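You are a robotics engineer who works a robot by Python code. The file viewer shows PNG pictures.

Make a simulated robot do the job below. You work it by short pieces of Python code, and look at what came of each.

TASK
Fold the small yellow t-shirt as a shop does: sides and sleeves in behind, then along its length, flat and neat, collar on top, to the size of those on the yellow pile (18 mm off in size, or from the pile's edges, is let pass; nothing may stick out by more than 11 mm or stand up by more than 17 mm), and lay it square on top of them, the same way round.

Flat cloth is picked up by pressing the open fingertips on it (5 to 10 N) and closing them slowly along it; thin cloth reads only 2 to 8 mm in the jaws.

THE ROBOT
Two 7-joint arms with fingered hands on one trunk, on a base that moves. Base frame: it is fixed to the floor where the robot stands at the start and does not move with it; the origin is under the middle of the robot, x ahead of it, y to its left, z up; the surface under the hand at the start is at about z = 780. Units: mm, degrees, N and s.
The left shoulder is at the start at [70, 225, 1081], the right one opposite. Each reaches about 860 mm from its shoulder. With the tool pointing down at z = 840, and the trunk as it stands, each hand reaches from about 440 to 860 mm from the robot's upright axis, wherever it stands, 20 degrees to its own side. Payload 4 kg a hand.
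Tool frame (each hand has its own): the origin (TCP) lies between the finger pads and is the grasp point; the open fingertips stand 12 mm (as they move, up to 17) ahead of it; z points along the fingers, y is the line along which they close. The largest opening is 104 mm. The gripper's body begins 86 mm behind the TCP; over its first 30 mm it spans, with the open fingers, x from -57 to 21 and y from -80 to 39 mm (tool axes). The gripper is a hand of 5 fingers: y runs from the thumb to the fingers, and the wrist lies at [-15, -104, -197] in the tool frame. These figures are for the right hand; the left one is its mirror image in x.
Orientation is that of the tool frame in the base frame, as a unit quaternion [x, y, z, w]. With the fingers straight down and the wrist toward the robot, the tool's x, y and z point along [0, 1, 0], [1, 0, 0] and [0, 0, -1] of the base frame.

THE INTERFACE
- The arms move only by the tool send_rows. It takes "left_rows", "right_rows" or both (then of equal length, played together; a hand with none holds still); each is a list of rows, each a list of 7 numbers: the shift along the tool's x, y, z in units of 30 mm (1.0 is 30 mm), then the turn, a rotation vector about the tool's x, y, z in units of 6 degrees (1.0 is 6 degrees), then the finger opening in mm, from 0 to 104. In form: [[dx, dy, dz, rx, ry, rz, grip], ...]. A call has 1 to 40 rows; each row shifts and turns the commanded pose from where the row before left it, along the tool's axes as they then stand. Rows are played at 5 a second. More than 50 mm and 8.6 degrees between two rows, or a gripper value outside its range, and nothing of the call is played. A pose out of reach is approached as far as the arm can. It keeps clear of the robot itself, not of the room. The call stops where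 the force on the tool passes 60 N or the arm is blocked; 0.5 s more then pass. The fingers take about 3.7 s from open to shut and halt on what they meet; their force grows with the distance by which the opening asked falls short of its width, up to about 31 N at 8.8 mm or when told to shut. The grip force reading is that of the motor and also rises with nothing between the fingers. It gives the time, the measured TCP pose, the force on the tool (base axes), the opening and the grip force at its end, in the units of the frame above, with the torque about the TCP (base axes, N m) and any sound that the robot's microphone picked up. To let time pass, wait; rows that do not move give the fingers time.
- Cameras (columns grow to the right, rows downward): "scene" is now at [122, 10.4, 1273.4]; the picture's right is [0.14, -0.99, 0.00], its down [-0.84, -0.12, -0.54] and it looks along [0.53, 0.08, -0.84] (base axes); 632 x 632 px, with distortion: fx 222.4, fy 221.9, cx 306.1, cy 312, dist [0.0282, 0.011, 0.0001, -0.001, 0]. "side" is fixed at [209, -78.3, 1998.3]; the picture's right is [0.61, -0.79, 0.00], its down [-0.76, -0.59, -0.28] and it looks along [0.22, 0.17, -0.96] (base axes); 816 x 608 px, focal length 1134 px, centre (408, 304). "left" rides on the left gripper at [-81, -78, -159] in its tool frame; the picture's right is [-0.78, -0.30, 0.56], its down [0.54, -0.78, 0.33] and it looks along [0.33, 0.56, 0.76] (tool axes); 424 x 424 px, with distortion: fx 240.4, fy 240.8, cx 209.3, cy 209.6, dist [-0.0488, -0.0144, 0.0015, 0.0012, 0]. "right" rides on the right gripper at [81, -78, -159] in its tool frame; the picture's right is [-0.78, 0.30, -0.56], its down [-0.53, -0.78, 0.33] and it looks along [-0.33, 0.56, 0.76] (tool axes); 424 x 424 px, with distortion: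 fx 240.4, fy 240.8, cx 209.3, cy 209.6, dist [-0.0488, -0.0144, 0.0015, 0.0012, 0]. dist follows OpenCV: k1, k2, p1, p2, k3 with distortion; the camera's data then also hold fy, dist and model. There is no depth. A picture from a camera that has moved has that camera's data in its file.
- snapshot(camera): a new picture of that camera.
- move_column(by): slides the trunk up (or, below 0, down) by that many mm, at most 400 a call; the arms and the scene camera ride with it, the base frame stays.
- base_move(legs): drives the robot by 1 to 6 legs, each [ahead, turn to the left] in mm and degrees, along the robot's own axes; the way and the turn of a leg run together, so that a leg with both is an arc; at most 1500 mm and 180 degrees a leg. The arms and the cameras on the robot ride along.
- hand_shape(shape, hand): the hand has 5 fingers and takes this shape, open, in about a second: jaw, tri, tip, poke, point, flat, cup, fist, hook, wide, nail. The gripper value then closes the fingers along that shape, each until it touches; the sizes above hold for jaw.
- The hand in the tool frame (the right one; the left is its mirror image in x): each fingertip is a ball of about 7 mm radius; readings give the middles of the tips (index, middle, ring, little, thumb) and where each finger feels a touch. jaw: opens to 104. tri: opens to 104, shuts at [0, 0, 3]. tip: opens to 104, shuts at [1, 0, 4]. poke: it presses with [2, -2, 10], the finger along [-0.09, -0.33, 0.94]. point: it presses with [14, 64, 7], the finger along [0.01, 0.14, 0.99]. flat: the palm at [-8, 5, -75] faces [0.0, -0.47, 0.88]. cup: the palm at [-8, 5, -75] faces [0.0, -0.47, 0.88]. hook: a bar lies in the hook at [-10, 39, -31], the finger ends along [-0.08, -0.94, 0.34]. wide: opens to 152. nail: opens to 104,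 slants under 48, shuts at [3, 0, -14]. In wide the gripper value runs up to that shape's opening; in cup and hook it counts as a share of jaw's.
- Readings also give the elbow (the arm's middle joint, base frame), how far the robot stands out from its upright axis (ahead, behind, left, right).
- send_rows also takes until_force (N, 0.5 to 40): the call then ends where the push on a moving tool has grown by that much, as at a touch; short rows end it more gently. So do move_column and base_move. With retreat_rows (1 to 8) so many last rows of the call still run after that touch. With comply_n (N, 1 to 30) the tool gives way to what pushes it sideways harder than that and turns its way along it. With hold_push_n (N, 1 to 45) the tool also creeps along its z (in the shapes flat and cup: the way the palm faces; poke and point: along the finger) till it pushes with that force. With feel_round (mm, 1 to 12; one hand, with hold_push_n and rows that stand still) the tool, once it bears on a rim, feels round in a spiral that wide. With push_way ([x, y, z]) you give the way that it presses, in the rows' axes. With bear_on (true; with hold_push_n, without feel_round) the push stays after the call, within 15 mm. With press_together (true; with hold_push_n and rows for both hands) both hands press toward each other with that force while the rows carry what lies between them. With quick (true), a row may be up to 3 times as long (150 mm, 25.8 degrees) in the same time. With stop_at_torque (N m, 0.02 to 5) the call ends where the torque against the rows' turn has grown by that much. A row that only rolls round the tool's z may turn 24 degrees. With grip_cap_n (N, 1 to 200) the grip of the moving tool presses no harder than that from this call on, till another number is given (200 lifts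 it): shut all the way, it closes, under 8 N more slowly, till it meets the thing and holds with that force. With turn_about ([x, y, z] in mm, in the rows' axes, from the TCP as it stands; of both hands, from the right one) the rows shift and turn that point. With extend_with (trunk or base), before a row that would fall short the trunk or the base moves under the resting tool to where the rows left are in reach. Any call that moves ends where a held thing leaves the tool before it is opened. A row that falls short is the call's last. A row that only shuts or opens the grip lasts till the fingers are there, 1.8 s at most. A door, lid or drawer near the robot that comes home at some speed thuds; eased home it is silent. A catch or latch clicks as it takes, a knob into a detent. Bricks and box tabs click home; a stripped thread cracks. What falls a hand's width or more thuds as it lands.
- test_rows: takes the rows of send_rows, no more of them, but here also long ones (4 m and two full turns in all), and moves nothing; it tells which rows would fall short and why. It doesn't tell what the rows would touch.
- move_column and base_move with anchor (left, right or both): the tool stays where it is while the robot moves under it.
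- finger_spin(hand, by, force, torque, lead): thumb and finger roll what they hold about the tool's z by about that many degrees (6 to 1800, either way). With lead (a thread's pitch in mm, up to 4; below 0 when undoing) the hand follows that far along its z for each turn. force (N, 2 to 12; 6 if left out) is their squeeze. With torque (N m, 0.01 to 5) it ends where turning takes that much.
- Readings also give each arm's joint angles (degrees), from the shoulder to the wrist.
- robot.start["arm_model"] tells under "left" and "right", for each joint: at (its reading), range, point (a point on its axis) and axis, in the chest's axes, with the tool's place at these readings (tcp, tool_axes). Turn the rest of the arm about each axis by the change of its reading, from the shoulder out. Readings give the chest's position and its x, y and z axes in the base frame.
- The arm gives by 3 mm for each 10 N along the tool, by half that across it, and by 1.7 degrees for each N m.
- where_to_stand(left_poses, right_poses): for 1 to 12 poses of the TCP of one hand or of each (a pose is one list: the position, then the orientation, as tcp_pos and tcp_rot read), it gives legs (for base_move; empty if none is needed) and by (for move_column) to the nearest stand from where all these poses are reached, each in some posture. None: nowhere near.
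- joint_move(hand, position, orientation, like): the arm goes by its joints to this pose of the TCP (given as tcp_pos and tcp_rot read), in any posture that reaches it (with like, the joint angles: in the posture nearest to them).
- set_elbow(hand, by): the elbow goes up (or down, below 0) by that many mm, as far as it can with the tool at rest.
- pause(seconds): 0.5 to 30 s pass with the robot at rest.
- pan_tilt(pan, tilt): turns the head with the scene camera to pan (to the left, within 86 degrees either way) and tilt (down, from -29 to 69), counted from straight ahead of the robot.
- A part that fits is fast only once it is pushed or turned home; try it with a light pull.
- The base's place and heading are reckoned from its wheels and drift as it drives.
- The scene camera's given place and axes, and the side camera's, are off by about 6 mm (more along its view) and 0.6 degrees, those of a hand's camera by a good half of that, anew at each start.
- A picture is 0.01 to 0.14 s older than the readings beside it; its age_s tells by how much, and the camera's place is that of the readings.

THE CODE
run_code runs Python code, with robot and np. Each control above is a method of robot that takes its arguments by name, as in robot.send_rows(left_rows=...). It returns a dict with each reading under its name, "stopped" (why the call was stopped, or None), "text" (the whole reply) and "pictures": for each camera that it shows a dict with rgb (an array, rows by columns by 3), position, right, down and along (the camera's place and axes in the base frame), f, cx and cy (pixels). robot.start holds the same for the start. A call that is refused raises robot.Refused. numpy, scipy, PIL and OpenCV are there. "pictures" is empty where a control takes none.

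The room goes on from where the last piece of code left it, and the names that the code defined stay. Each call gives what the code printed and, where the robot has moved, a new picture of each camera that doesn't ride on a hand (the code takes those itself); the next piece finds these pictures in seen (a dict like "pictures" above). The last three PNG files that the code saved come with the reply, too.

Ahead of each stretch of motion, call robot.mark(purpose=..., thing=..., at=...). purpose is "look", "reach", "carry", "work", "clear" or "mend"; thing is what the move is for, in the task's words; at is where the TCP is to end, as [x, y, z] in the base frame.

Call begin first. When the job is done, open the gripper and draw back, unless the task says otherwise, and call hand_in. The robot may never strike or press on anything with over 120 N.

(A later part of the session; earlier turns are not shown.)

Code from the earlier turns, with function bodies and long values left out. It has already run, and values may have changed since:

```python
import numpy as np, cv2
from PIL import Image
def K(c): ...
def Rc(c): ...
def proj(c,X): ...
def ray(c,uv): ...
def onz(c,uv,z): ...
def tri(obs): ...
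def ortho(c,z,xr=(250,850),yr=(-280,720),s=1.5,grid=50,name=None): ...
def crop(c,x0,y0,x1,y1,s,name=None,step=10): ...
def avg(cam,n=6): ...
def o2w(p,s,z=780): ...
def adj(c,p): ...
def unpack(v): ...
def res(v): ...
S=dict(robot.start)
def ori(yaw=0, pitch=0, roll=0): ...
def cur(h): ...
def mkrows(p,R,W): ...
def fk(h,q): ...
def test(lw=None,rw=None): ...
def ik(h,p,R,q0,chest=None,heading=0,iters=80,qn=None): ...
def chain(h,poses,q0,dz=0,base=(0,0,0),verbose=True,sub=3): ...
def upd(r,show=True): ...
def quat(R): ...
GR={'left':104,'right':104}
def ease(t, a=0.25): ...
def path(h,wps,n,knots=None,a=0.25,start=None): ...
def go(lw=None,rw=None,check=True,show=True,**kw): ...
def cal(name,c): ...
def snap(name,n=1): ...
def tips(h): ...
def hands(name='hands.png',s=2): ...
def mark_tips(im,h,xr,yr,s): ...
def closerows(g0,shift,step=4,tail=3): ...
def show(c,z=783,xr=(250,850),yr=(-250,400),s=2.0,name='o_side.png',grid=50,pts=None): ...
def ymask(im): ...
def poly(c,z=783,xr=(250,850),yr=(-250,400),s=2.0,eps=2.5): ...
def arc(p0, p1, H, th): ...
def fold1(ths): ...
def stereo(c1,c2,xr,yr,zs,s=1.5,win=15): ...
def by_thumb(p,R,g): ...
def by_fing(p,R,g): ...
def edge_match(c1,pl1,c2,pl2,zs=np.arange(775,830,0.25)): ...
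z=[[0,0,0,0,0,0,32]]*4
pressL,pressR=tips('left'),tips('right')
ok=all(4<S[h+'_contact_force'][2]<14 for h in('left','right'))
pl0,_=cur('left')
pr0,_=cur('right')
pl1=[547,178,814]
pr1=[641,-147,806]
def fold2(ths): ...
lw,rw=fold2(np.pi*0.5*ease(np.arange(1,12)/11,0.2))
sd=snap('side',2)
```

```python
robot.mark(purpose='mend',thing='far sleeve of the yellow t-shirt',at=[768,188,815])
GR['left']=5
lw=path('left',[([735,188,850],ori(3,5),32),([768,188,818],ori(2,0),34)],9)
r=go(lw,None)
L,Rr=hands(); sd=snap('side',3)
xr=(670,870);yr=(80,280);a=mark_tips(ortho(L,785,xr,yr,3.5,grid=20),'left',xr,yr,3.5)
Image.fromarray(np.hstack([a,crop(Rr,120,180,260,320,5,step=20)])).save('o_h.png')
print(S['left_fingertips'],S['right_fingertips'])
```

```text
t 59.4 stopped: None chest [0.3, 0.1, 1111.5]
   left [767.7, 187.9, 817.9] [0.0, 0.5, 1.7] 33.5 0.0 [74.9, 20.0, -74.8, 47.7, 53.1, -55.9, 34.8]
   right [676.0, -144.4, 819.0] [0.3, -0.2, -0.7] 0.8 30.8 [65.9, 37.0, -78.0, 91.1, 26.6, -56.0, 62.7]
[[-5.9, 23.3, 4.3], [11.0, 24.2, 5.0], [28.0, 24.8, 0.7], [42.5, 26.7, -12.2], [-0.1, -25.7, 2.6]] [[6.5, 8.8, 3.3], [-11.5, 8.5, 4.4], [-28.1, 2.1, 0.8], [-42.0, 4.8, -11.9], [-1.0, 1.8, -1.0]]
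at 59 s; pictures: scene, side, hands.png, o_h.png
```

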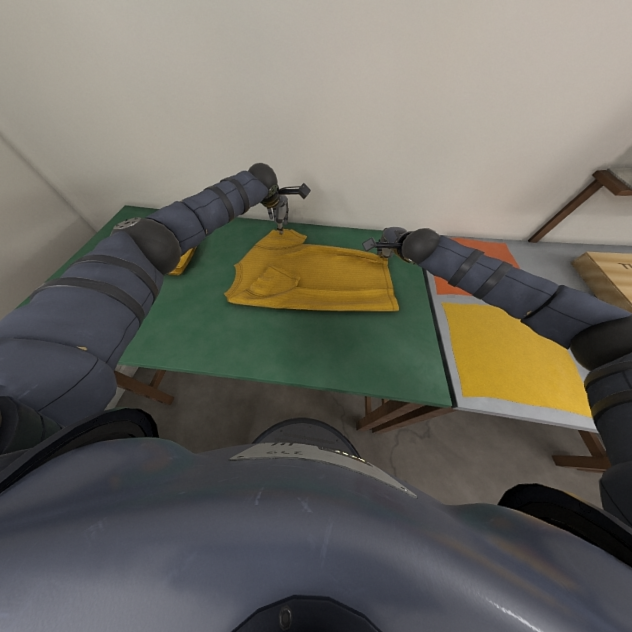

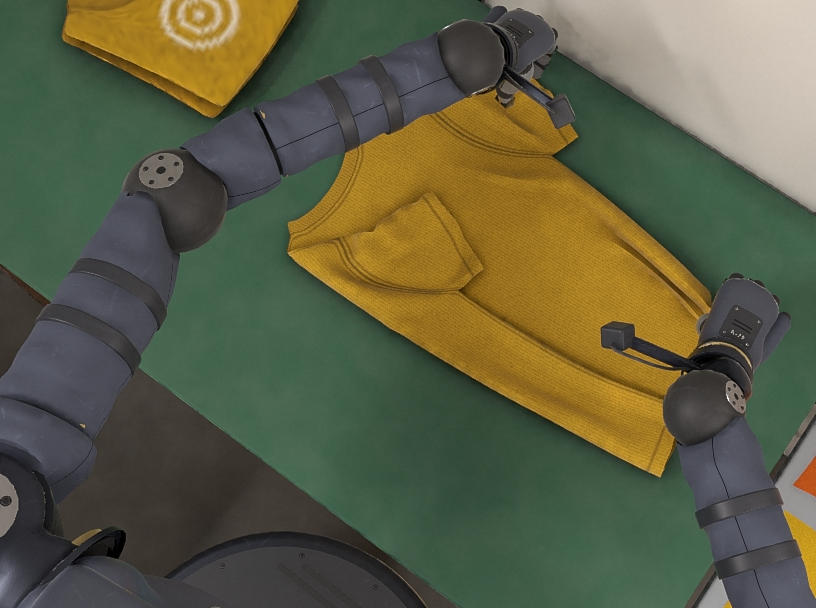

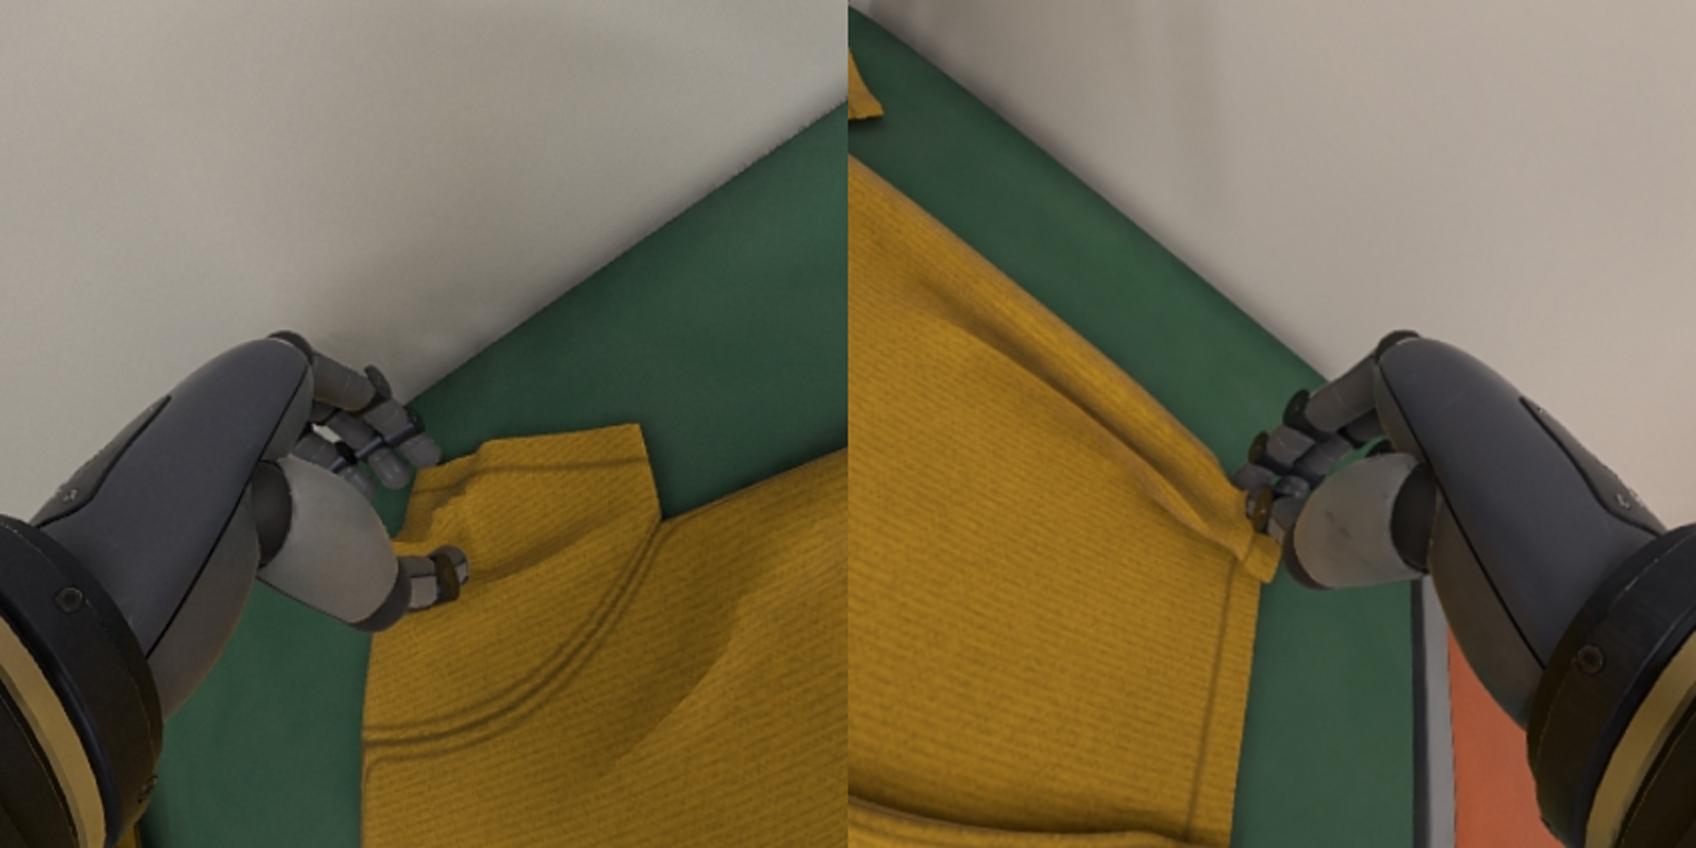

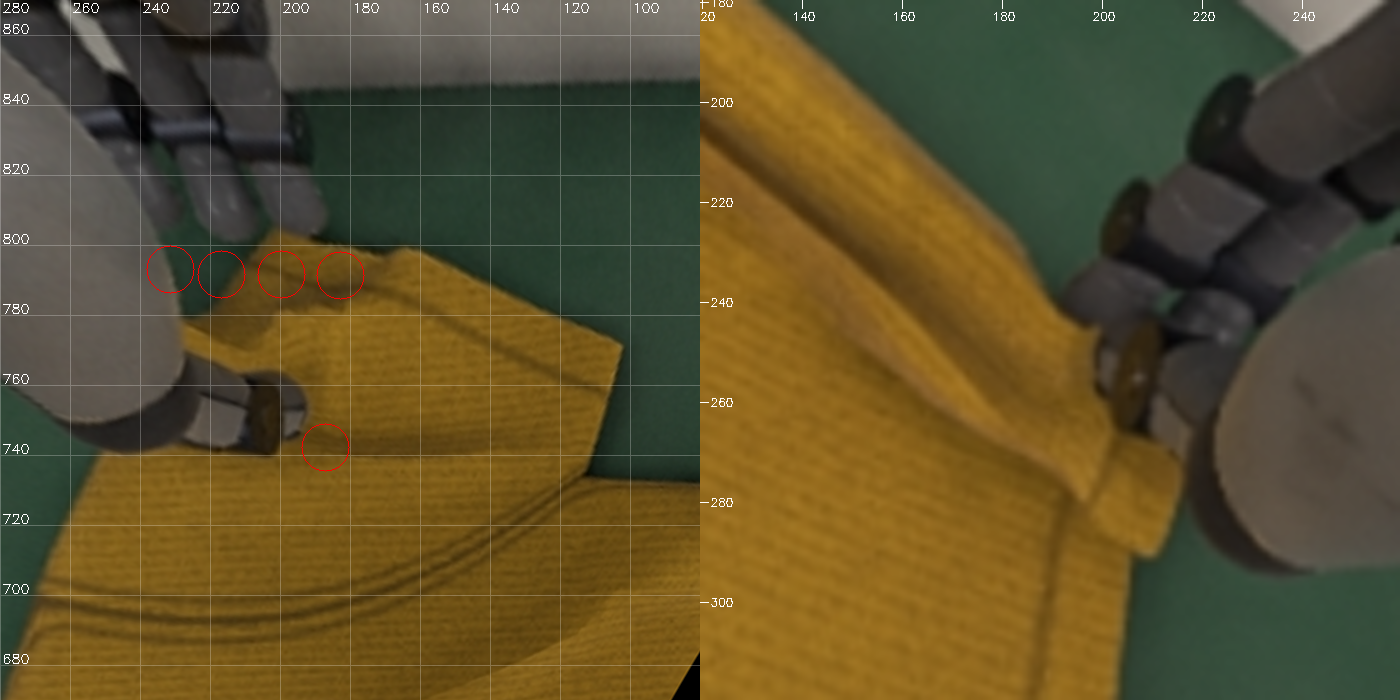

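```python
robot.mark(purpose='mend',thing='far sleeve of the yellow t-shirt',at=[765,187,793])
lw=path('left',[([765,187,795],ori(2,1.5),34)],5,a=0.3)
r=go(lw,None)
z=[[0,0,0,0,0,0,34]]*6
r=upd(robot.send_rows(left_rows=z,hold_push_n=9.5))
print(tips('left').round(1))
if 6.5<S['left_contact_force'][2]<15:
    rows=closerows(34,-14,tail=3)
    r=upd(robot.send_rows(left_rows=rows,hold_push_n=9.5,grip_cap_n=15)); GR['left']=0
    print(r['text'])
L,Rr=hands();sd=snap('side',3); show(sd,z=784);crop(L,150,190,330,330,6,'p1.png',step=20);
```

```text
t 60.6 stopped: None chest [0.3, 0.0, 1111.5]
   left [765.5, 186.4, 794.7] [-0.3, 0.2, 0.4] 33.5 0.1 [72.4, 20.5, -75.6, 49.4, 49.3, -52.9, 38.1]
   right [676.1, -144.6, 818.9] [0.3, -0.2, -0.8] 0.8 31.5 [65.9, 37.0, -78.0, 91.1, 26.6, -56.0, 62.7]
t 62.4 stopped: None chest [-1.4, -0.4, 1111.6]
   left [765.2, 186.4, 793.8] [-2.0, 1.1, 9.3] 31.9 0.1 [72.3, 20.1, -75.3, 48.4, 49.6, -52.6, 37.4]
   right [674.8, -144.8, 819.9] [1.1, -0.6, -0.7] 0.8 31.0 [65.9, 37.0, -78.0, 91.1, 26.6, -55.9, 62.7]
[[788.8 181.3 790.1]
 [789.1 198.2 789.5]
 [789.  215.2 793.9]
 [790.1 229.7 806.9]
 [739.6 185.4 790.5]]
t 65.2 stopped: None chest [-1.1, -0.4, 1111.6]
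   left [753.3, 185.3, 791.8] [3.1, 0.8, 11.7] 9.7 14.7 [70.9, 23.1, -75.6, 55.1, 46.8, -53.5, 41.8]
   right [674.7, -145.0, 819.8] [1.0, -0.1, -0.1] 0.8 31.2 [65.9, 37.0, -78.0, 91.2, 26.6, -56.0, 62.7]
clock: 65.2
left_tcp_pos: [753.3, 185.3, 791.8]
left_tcp_rot: [0.694, 0.719, 0.015, 0.015]
left_contact_force: [3.1, 0.8, 11.7]
left_mean force: [3.85, 0.56, 11.39]
left_ft_torque: [-0.25, 0.13, -0.15]
left_opening: 9.7
left_finger_force: 14.7
left_shape: jaw
left_fingertips: [[-6.2, 11.7, 4.3], [11.2, 10.7, 2.6], [27.9, 8.6, 0.9], [42.1, 9.8, -11.7], [-2.6, -1.5, 0.3]]
left_joint angles: [70.9, 23.1, -75.6, 55.1, 46.8, -53.5, 41.8]
left_elbow: [366.0, 337.0, 1015.0]
right_tcp_pos: [674.7, -145.0, 819.8]
right_tcp_rot: [0.669, 0.732, 0.097, 0.087]
right_contact_force: [1.0, -0.1, -0.1]
right_mean force: [1.05, -0.08, -0.15]
right_ft_torque: [0.15, 0.16, -0.04]
right_opening: 0.8
right_finger_force: 31.2
right_shape: jaw
right_fingertips: [[6.5, 8.8, 3.3], [-11.5, 8.5, 4.4], [-28.1, 2.1, 0.8], [-42.0, 4.8, -11.9], [-1.0, 1.8, -1.0]]
right_joint angles: [65.9, 37.0, -78.0, 91.2, 26.6, -56.0, 62.7]
right_elbow: [323.0, -408.0, 1003.0]
left joints allow a turn about the tool's z of: [50.0, -60.0]
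trunk travel left (down, up): [-606.0, 334.0]
robot x, y, heading: [-0.2, -0.4, -0.2]
stands out: [800.0, 270.0, 410.0, 480.0]
chest position: [-1.1, -0.4, 1111.6]
chest axes: [[1.0, 0.0, 0.0012], [0.0, 1.0, 0.0004], [-0.0012, -0.0004, 1.0]]
head pan, tilt: [8.2, 57.6]
at 65 s; pictures: scene, side, hands.png, o_side.png, p1.png
```

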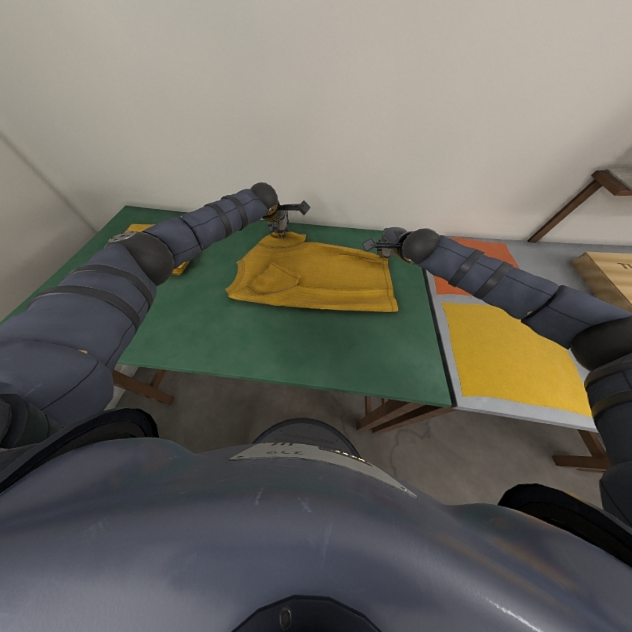

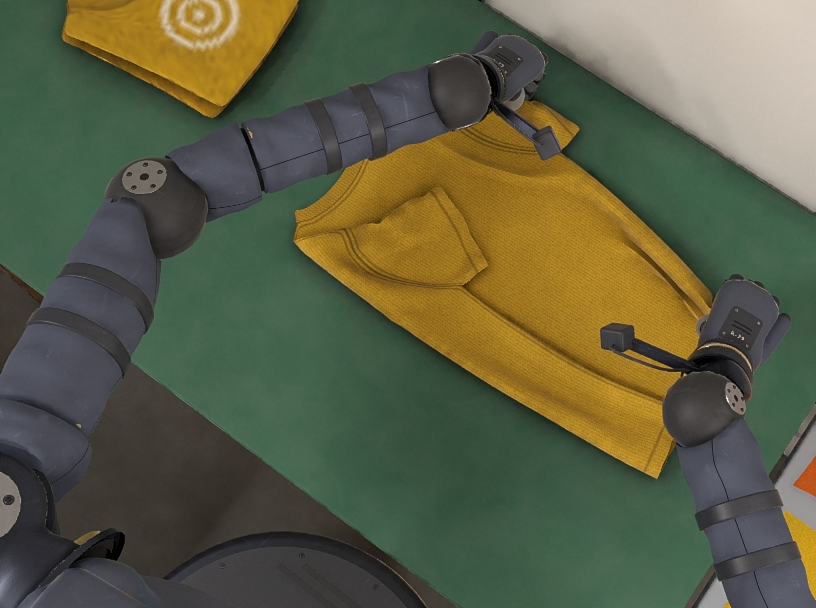

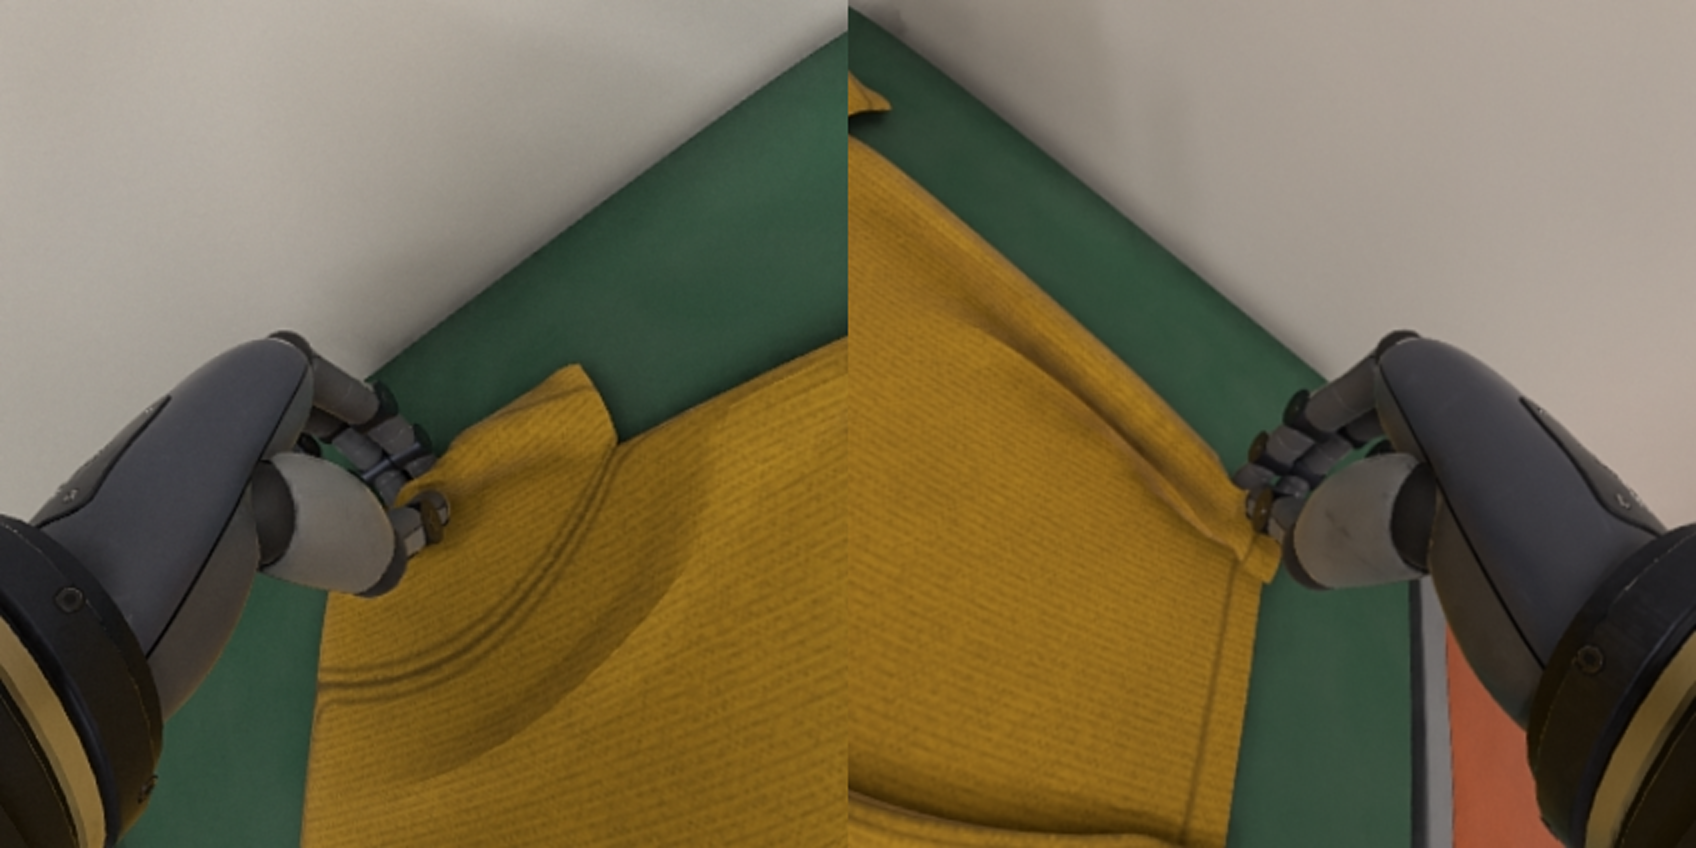

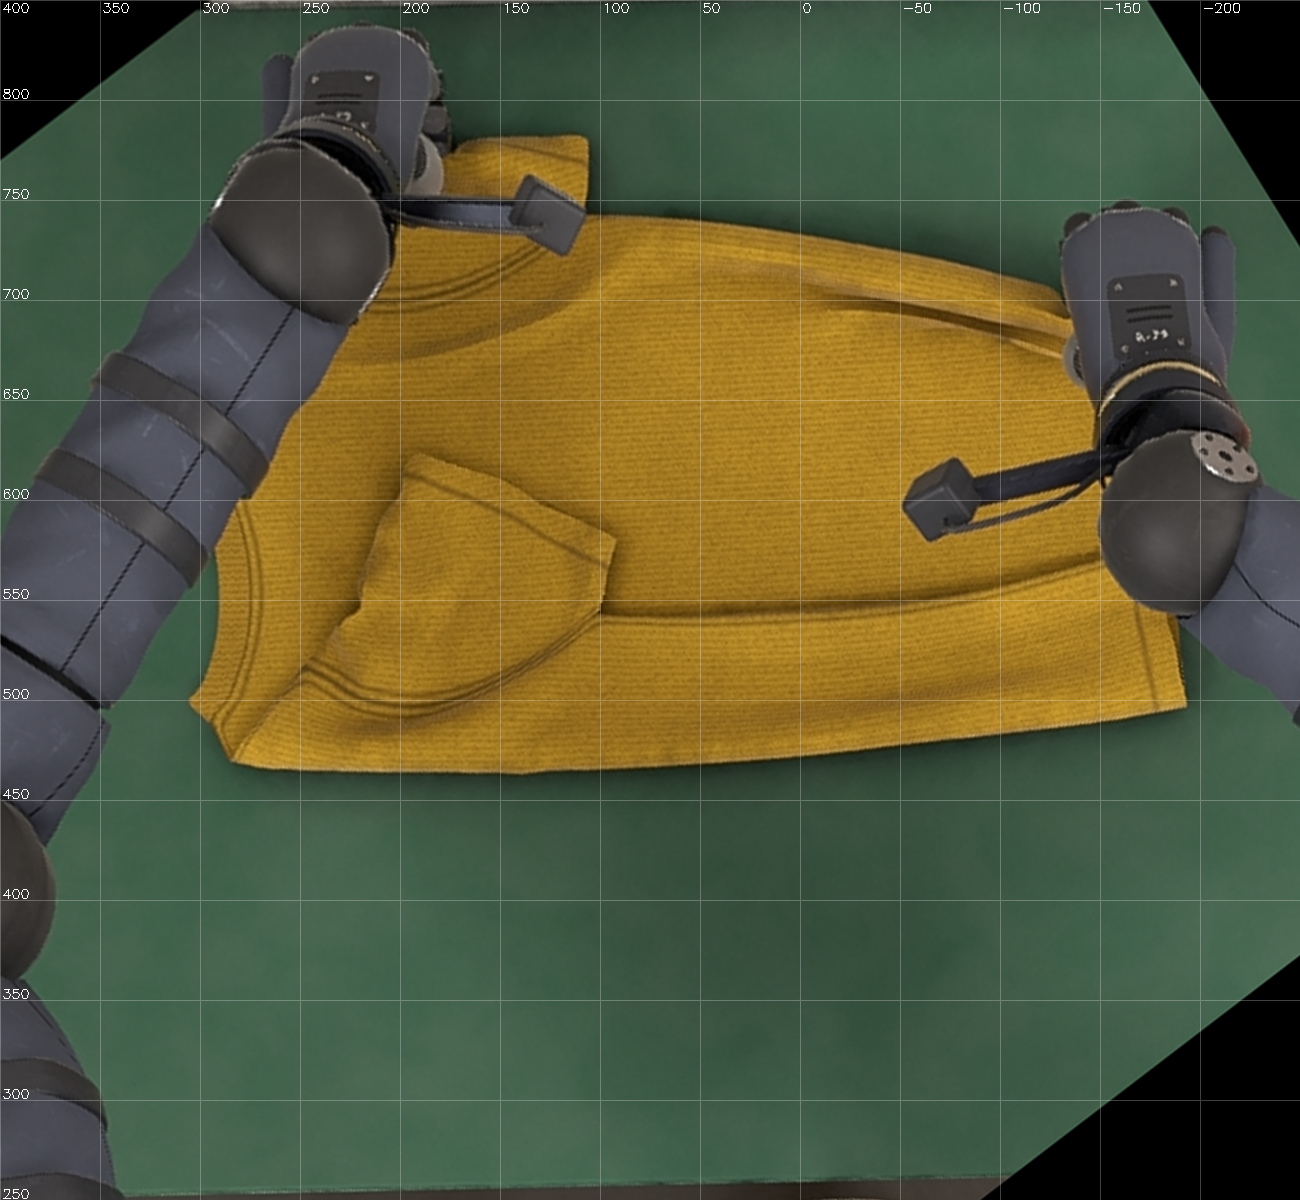

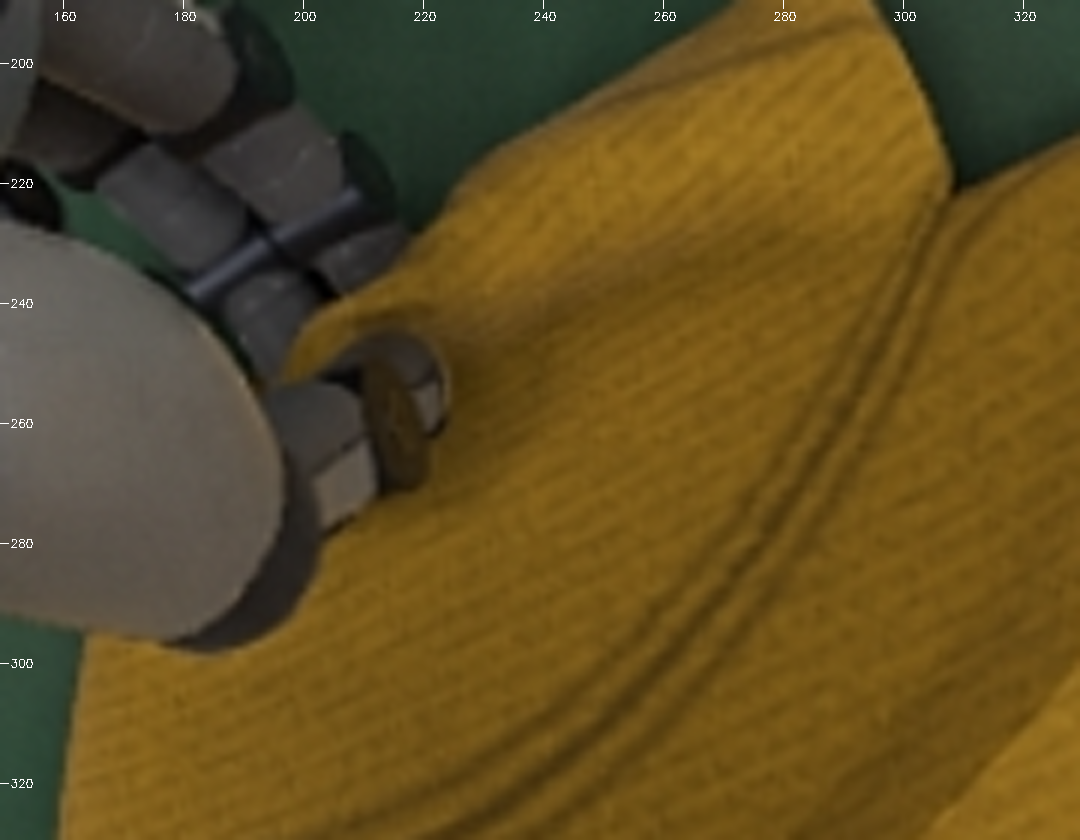

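```python
pl0,_=cur('left');prA,_=cur('right')
pl1=[574,176,814]
robot.mark(purpose='work',thing='far side and sleeve of the yellow t-shirt',at=pl1)
ths=np.pi*0.5*ease(np.arange(1,11)/10,0.2)
lw=[(arc(pl0,pl1,68,t),ori(2,1.5+28*t/np.pi),0) for t in ths]
rw=path('right',[([668,-146,823],ori(3,17),0)],10)
r=go(lw,rw)
L,Rr=hands(); sd=snap('side',2); show(sd,z=786);
```

```text
t 67.6 stopped: None chest [0.1, 0.1, 1112.0]
   left [662.2, 181.8, 864.9] [-0.5, 0.3, -0.1] 7.3 15.3 [68.2, 41.7, -74.8, 98.3, 28.4, -65.8, 65.1]
   right [668.9, -145.9, 822.2] [-0.5, 0.2, -0.7] 0.8 30.8 [64.3, 37.7, -77.4, 94.4, 21.3, -58.7, 67.1]
at 68 s; pictures: scene, side, hands.png, o_side.png
```

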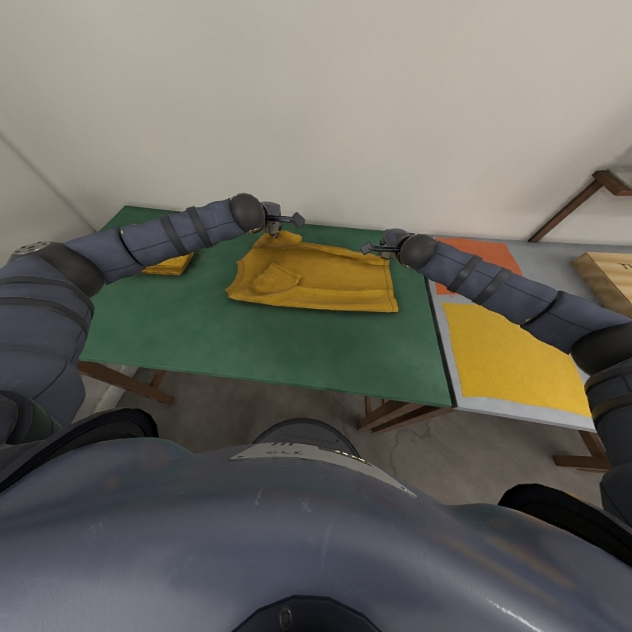

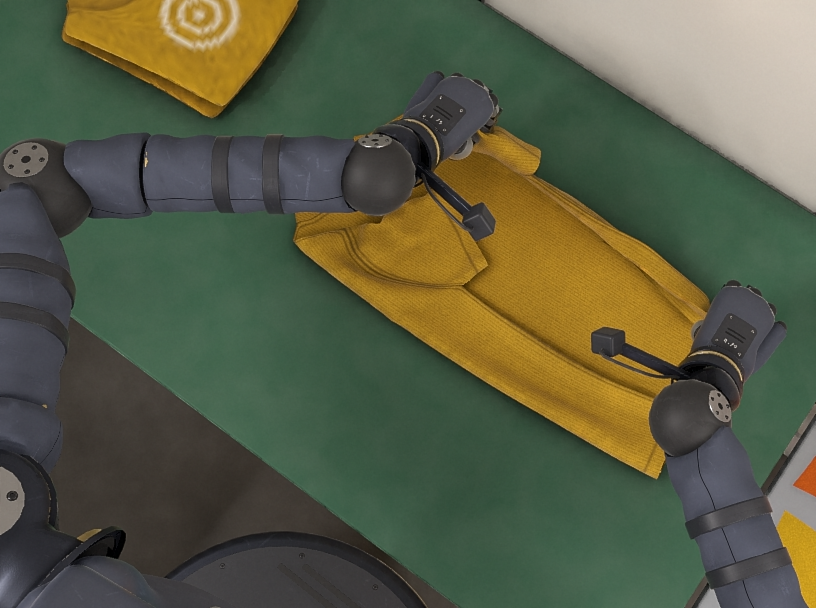

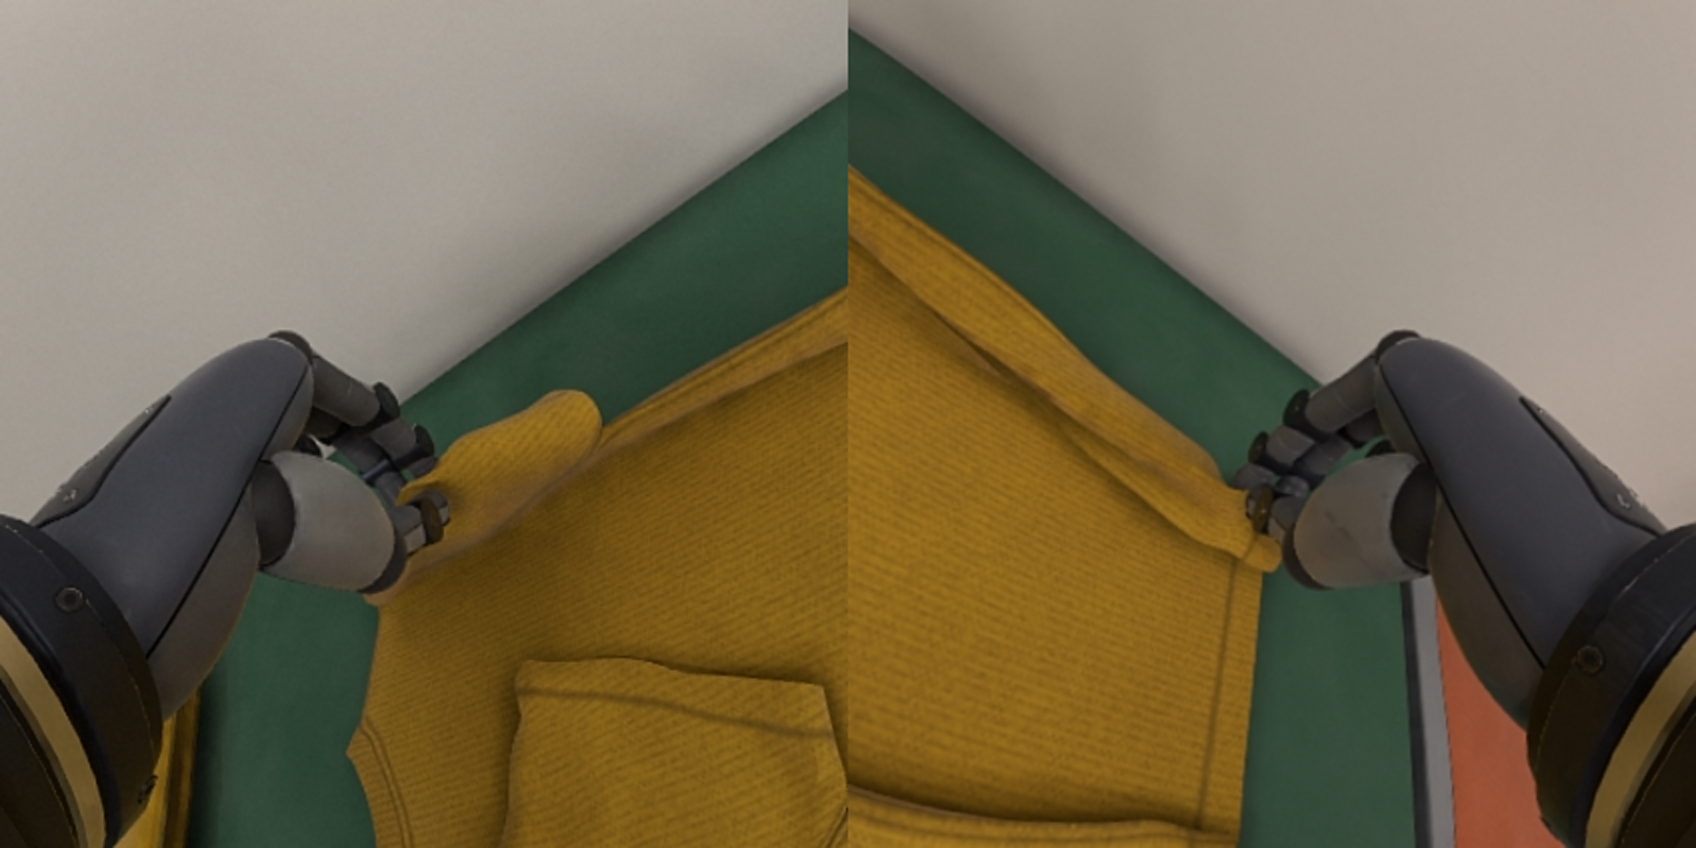

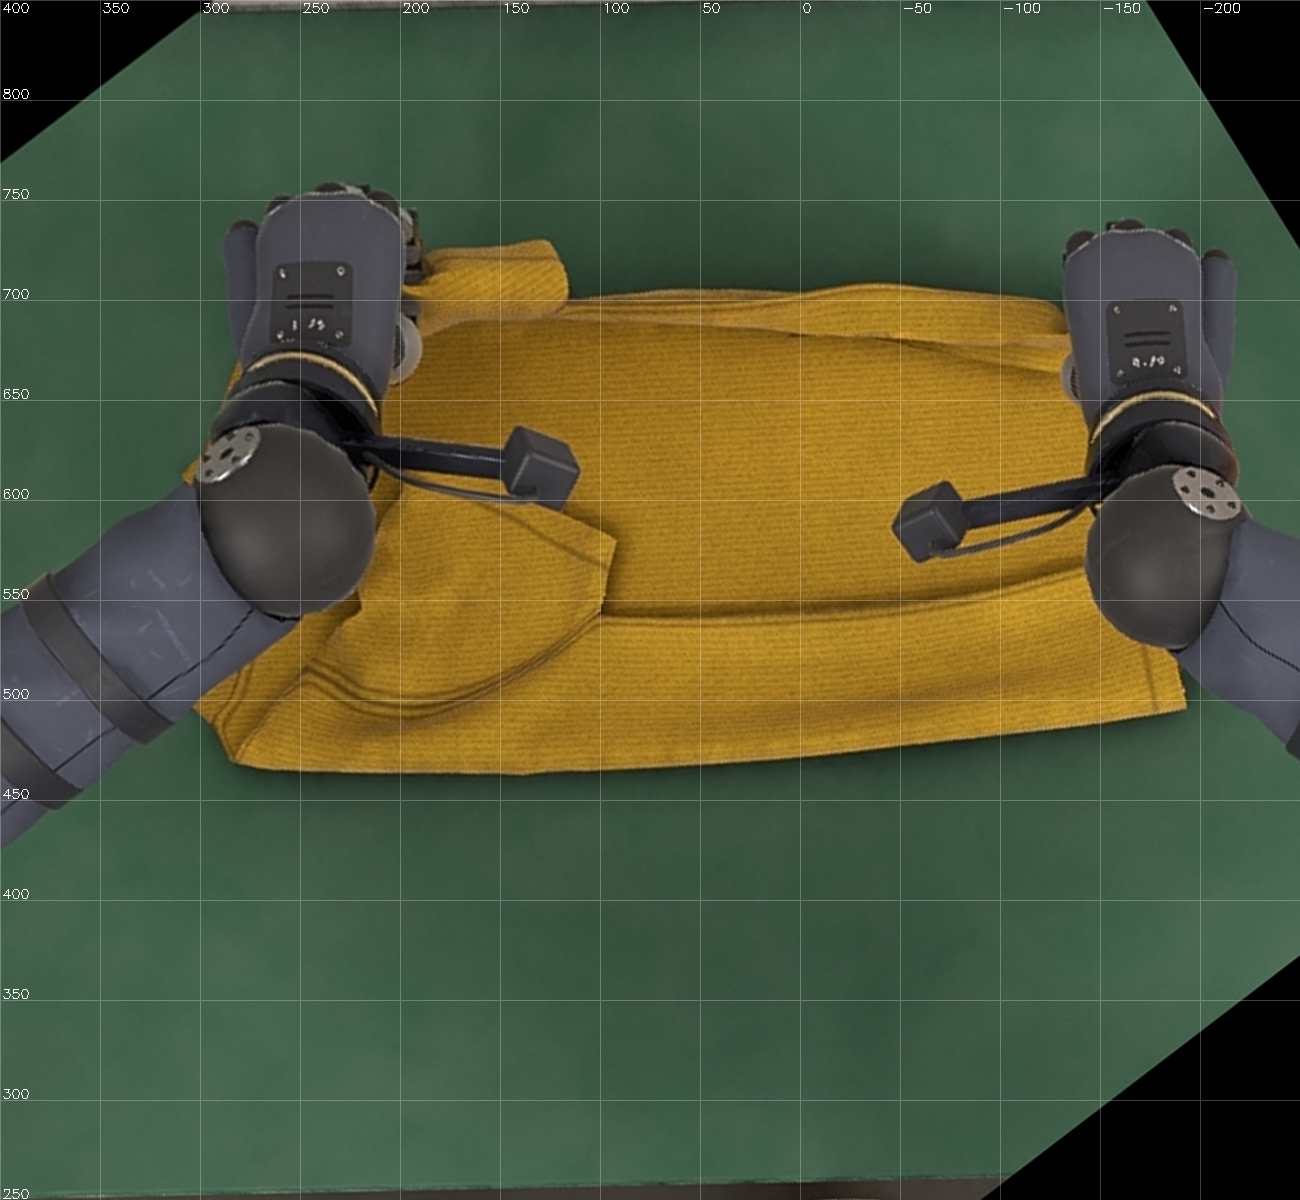

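```python
prA,_=cur('right')
u=ease(np.arange(1,11)/10,0.2); ths=np.pi*(0.5+0.5*u)
pl1=[576,178,814]
lw=[(arc([750,185.3,791.8],pl1,63,t),ori(2,1.5+28*t/np.pi),0) for t in ths]
rw=[(prA+np.array([-30*np.sin(k*np.pi/2),-2*k,-15*(1-np.cos(k*np.pi/2))]),ori(3-k,17+13*k),0) for k in u]
r=go(lw,rw)
L,Rr=hands(); sd=snap('side',2); show(sd,z=788,pts=[[658,190],[668,-170],[654,290]]);
```

```text
t 70.5 stopped: None chest [0.1, 0.1, 1110.7]
   left [576.3, 178.2, 813.4] [0.5, -0.2, 0.9] 7.0 14.6 [52.0, 49.4, -79.1, 117.6, -6.3, -69.1, 85.9]
   right [638.5, -147.5, 807.8] [0.0, -0.2, 1.4] 0.8 30.5 [55.2, 41.7, -78.1, 103.9, -3.6, -59.1, 81.9]
at 71 s; pictures: scene, side, hands.png, o_side.png
```

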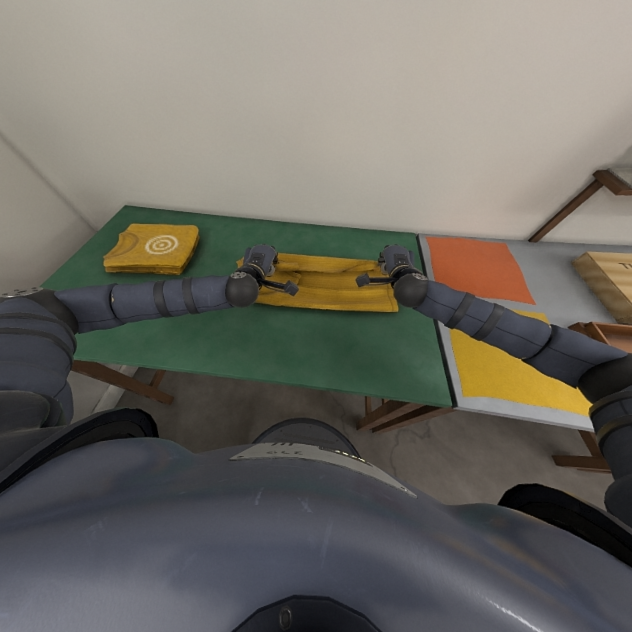

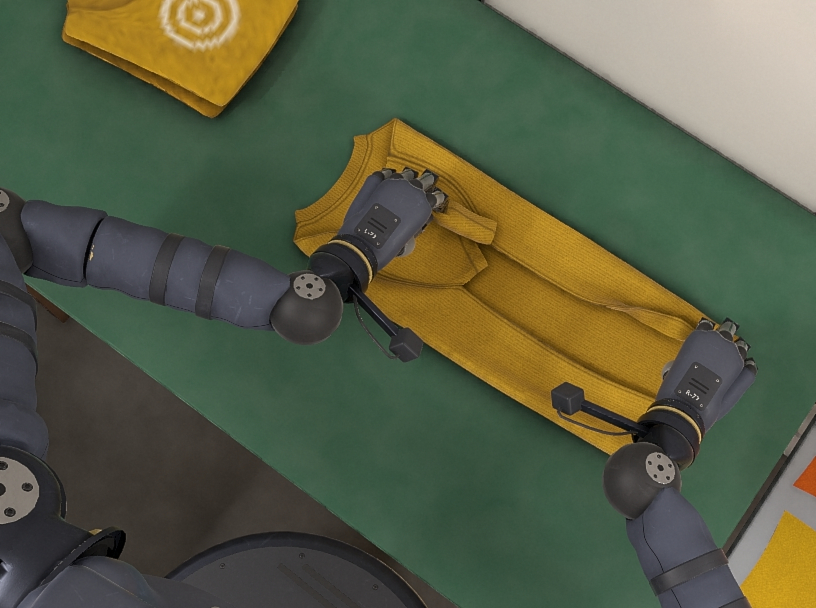

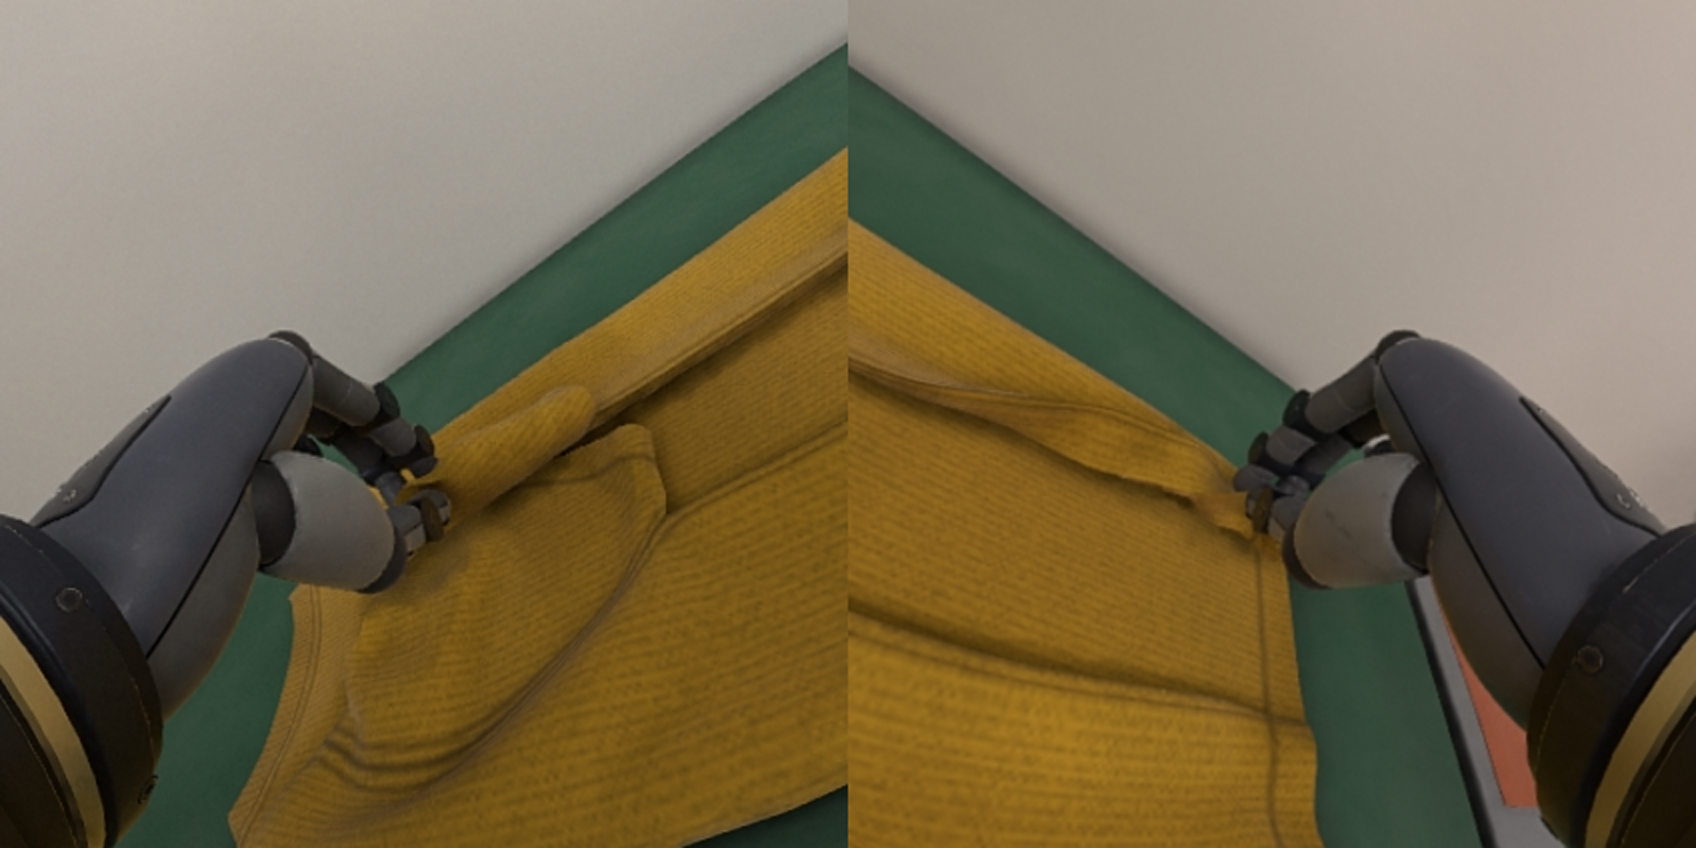

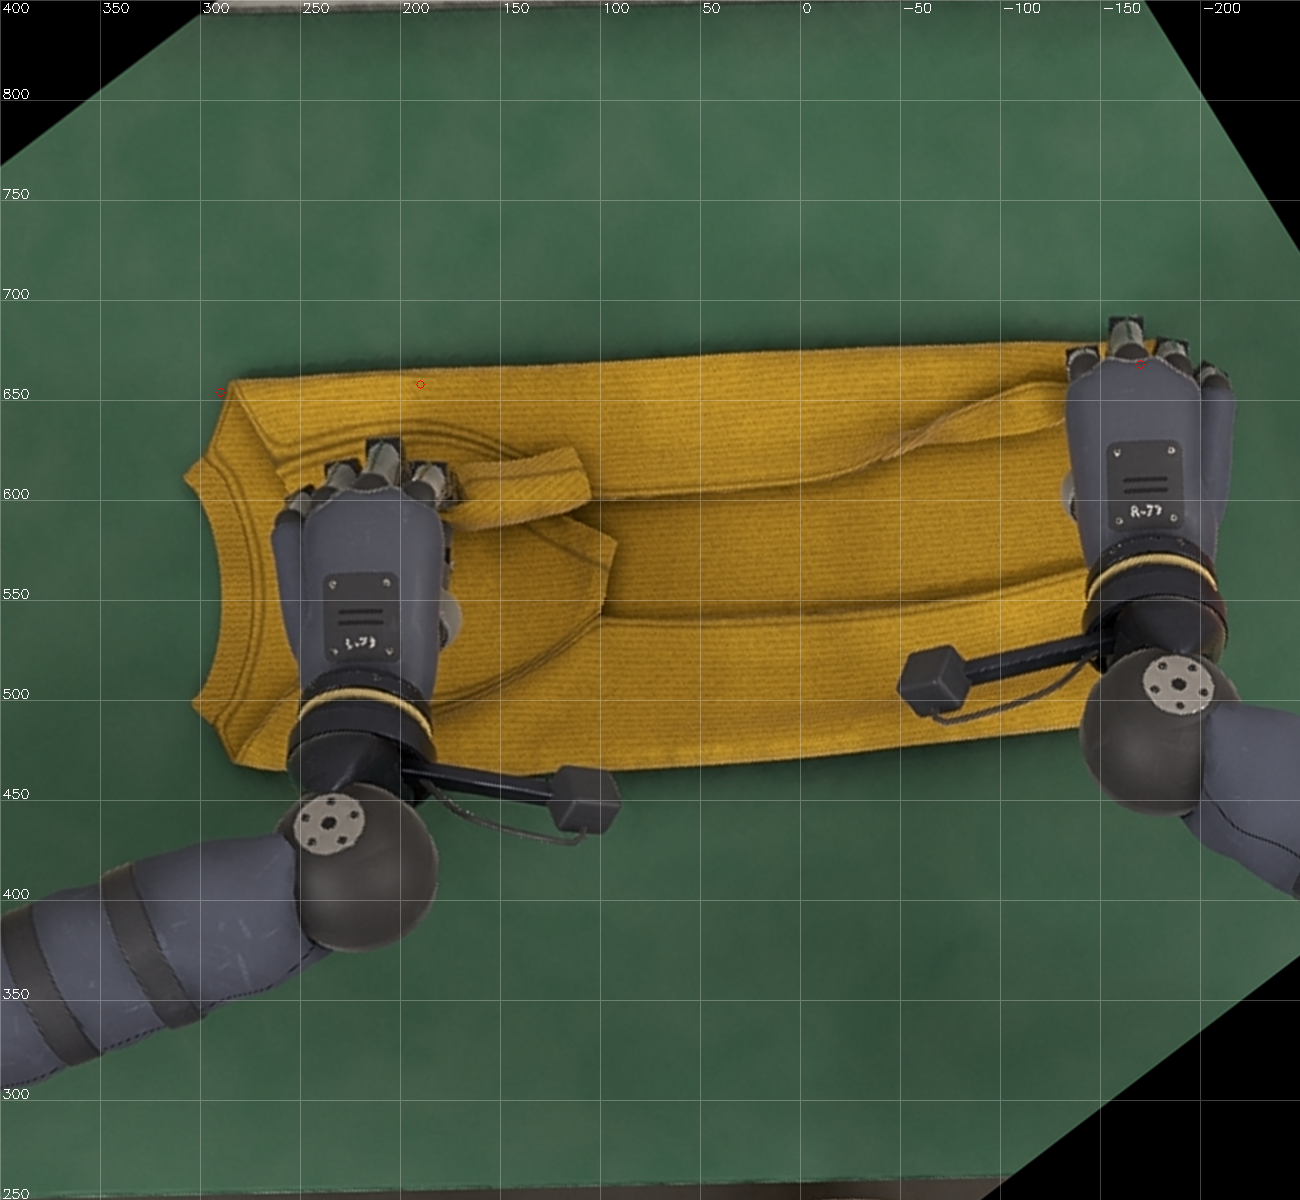

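```python
robot.mark(purpose='work',thing='far side and sleeve of the yellow t-shirt',at=[557,178,812])
lw=path('left',[([557,178,812],ori(2,32),0)],5)
rw=path('right',[([617,-148.5,805],ori(2,32),0)],5)
r=go(lw,rw)
L,Rr=hands(); sd=snap('side',2); show(sd,z=788,pts=[[658,190],[668,-170],[654,290]]);
```

```text
t 72.0 stopped: None chest [0.3, 0.1, 1111.9]
   left [557.4, 177.4, 812.1] [1.4, -0.6, -1.4] 7.0 14.4 [49.5, 50.8, -80.8, 120.9, -13.4, -70.9, 89.9]
   right [617.1, -149.1, 804.4] [-0.1, -0.2, 0.2] 0.8 30.8 [51.5, 43.4, -77.9, 108.1, -10.0, -61.4, 85.0]
at 72 s; pictures: scene, side, hands.png, o_side.png
```

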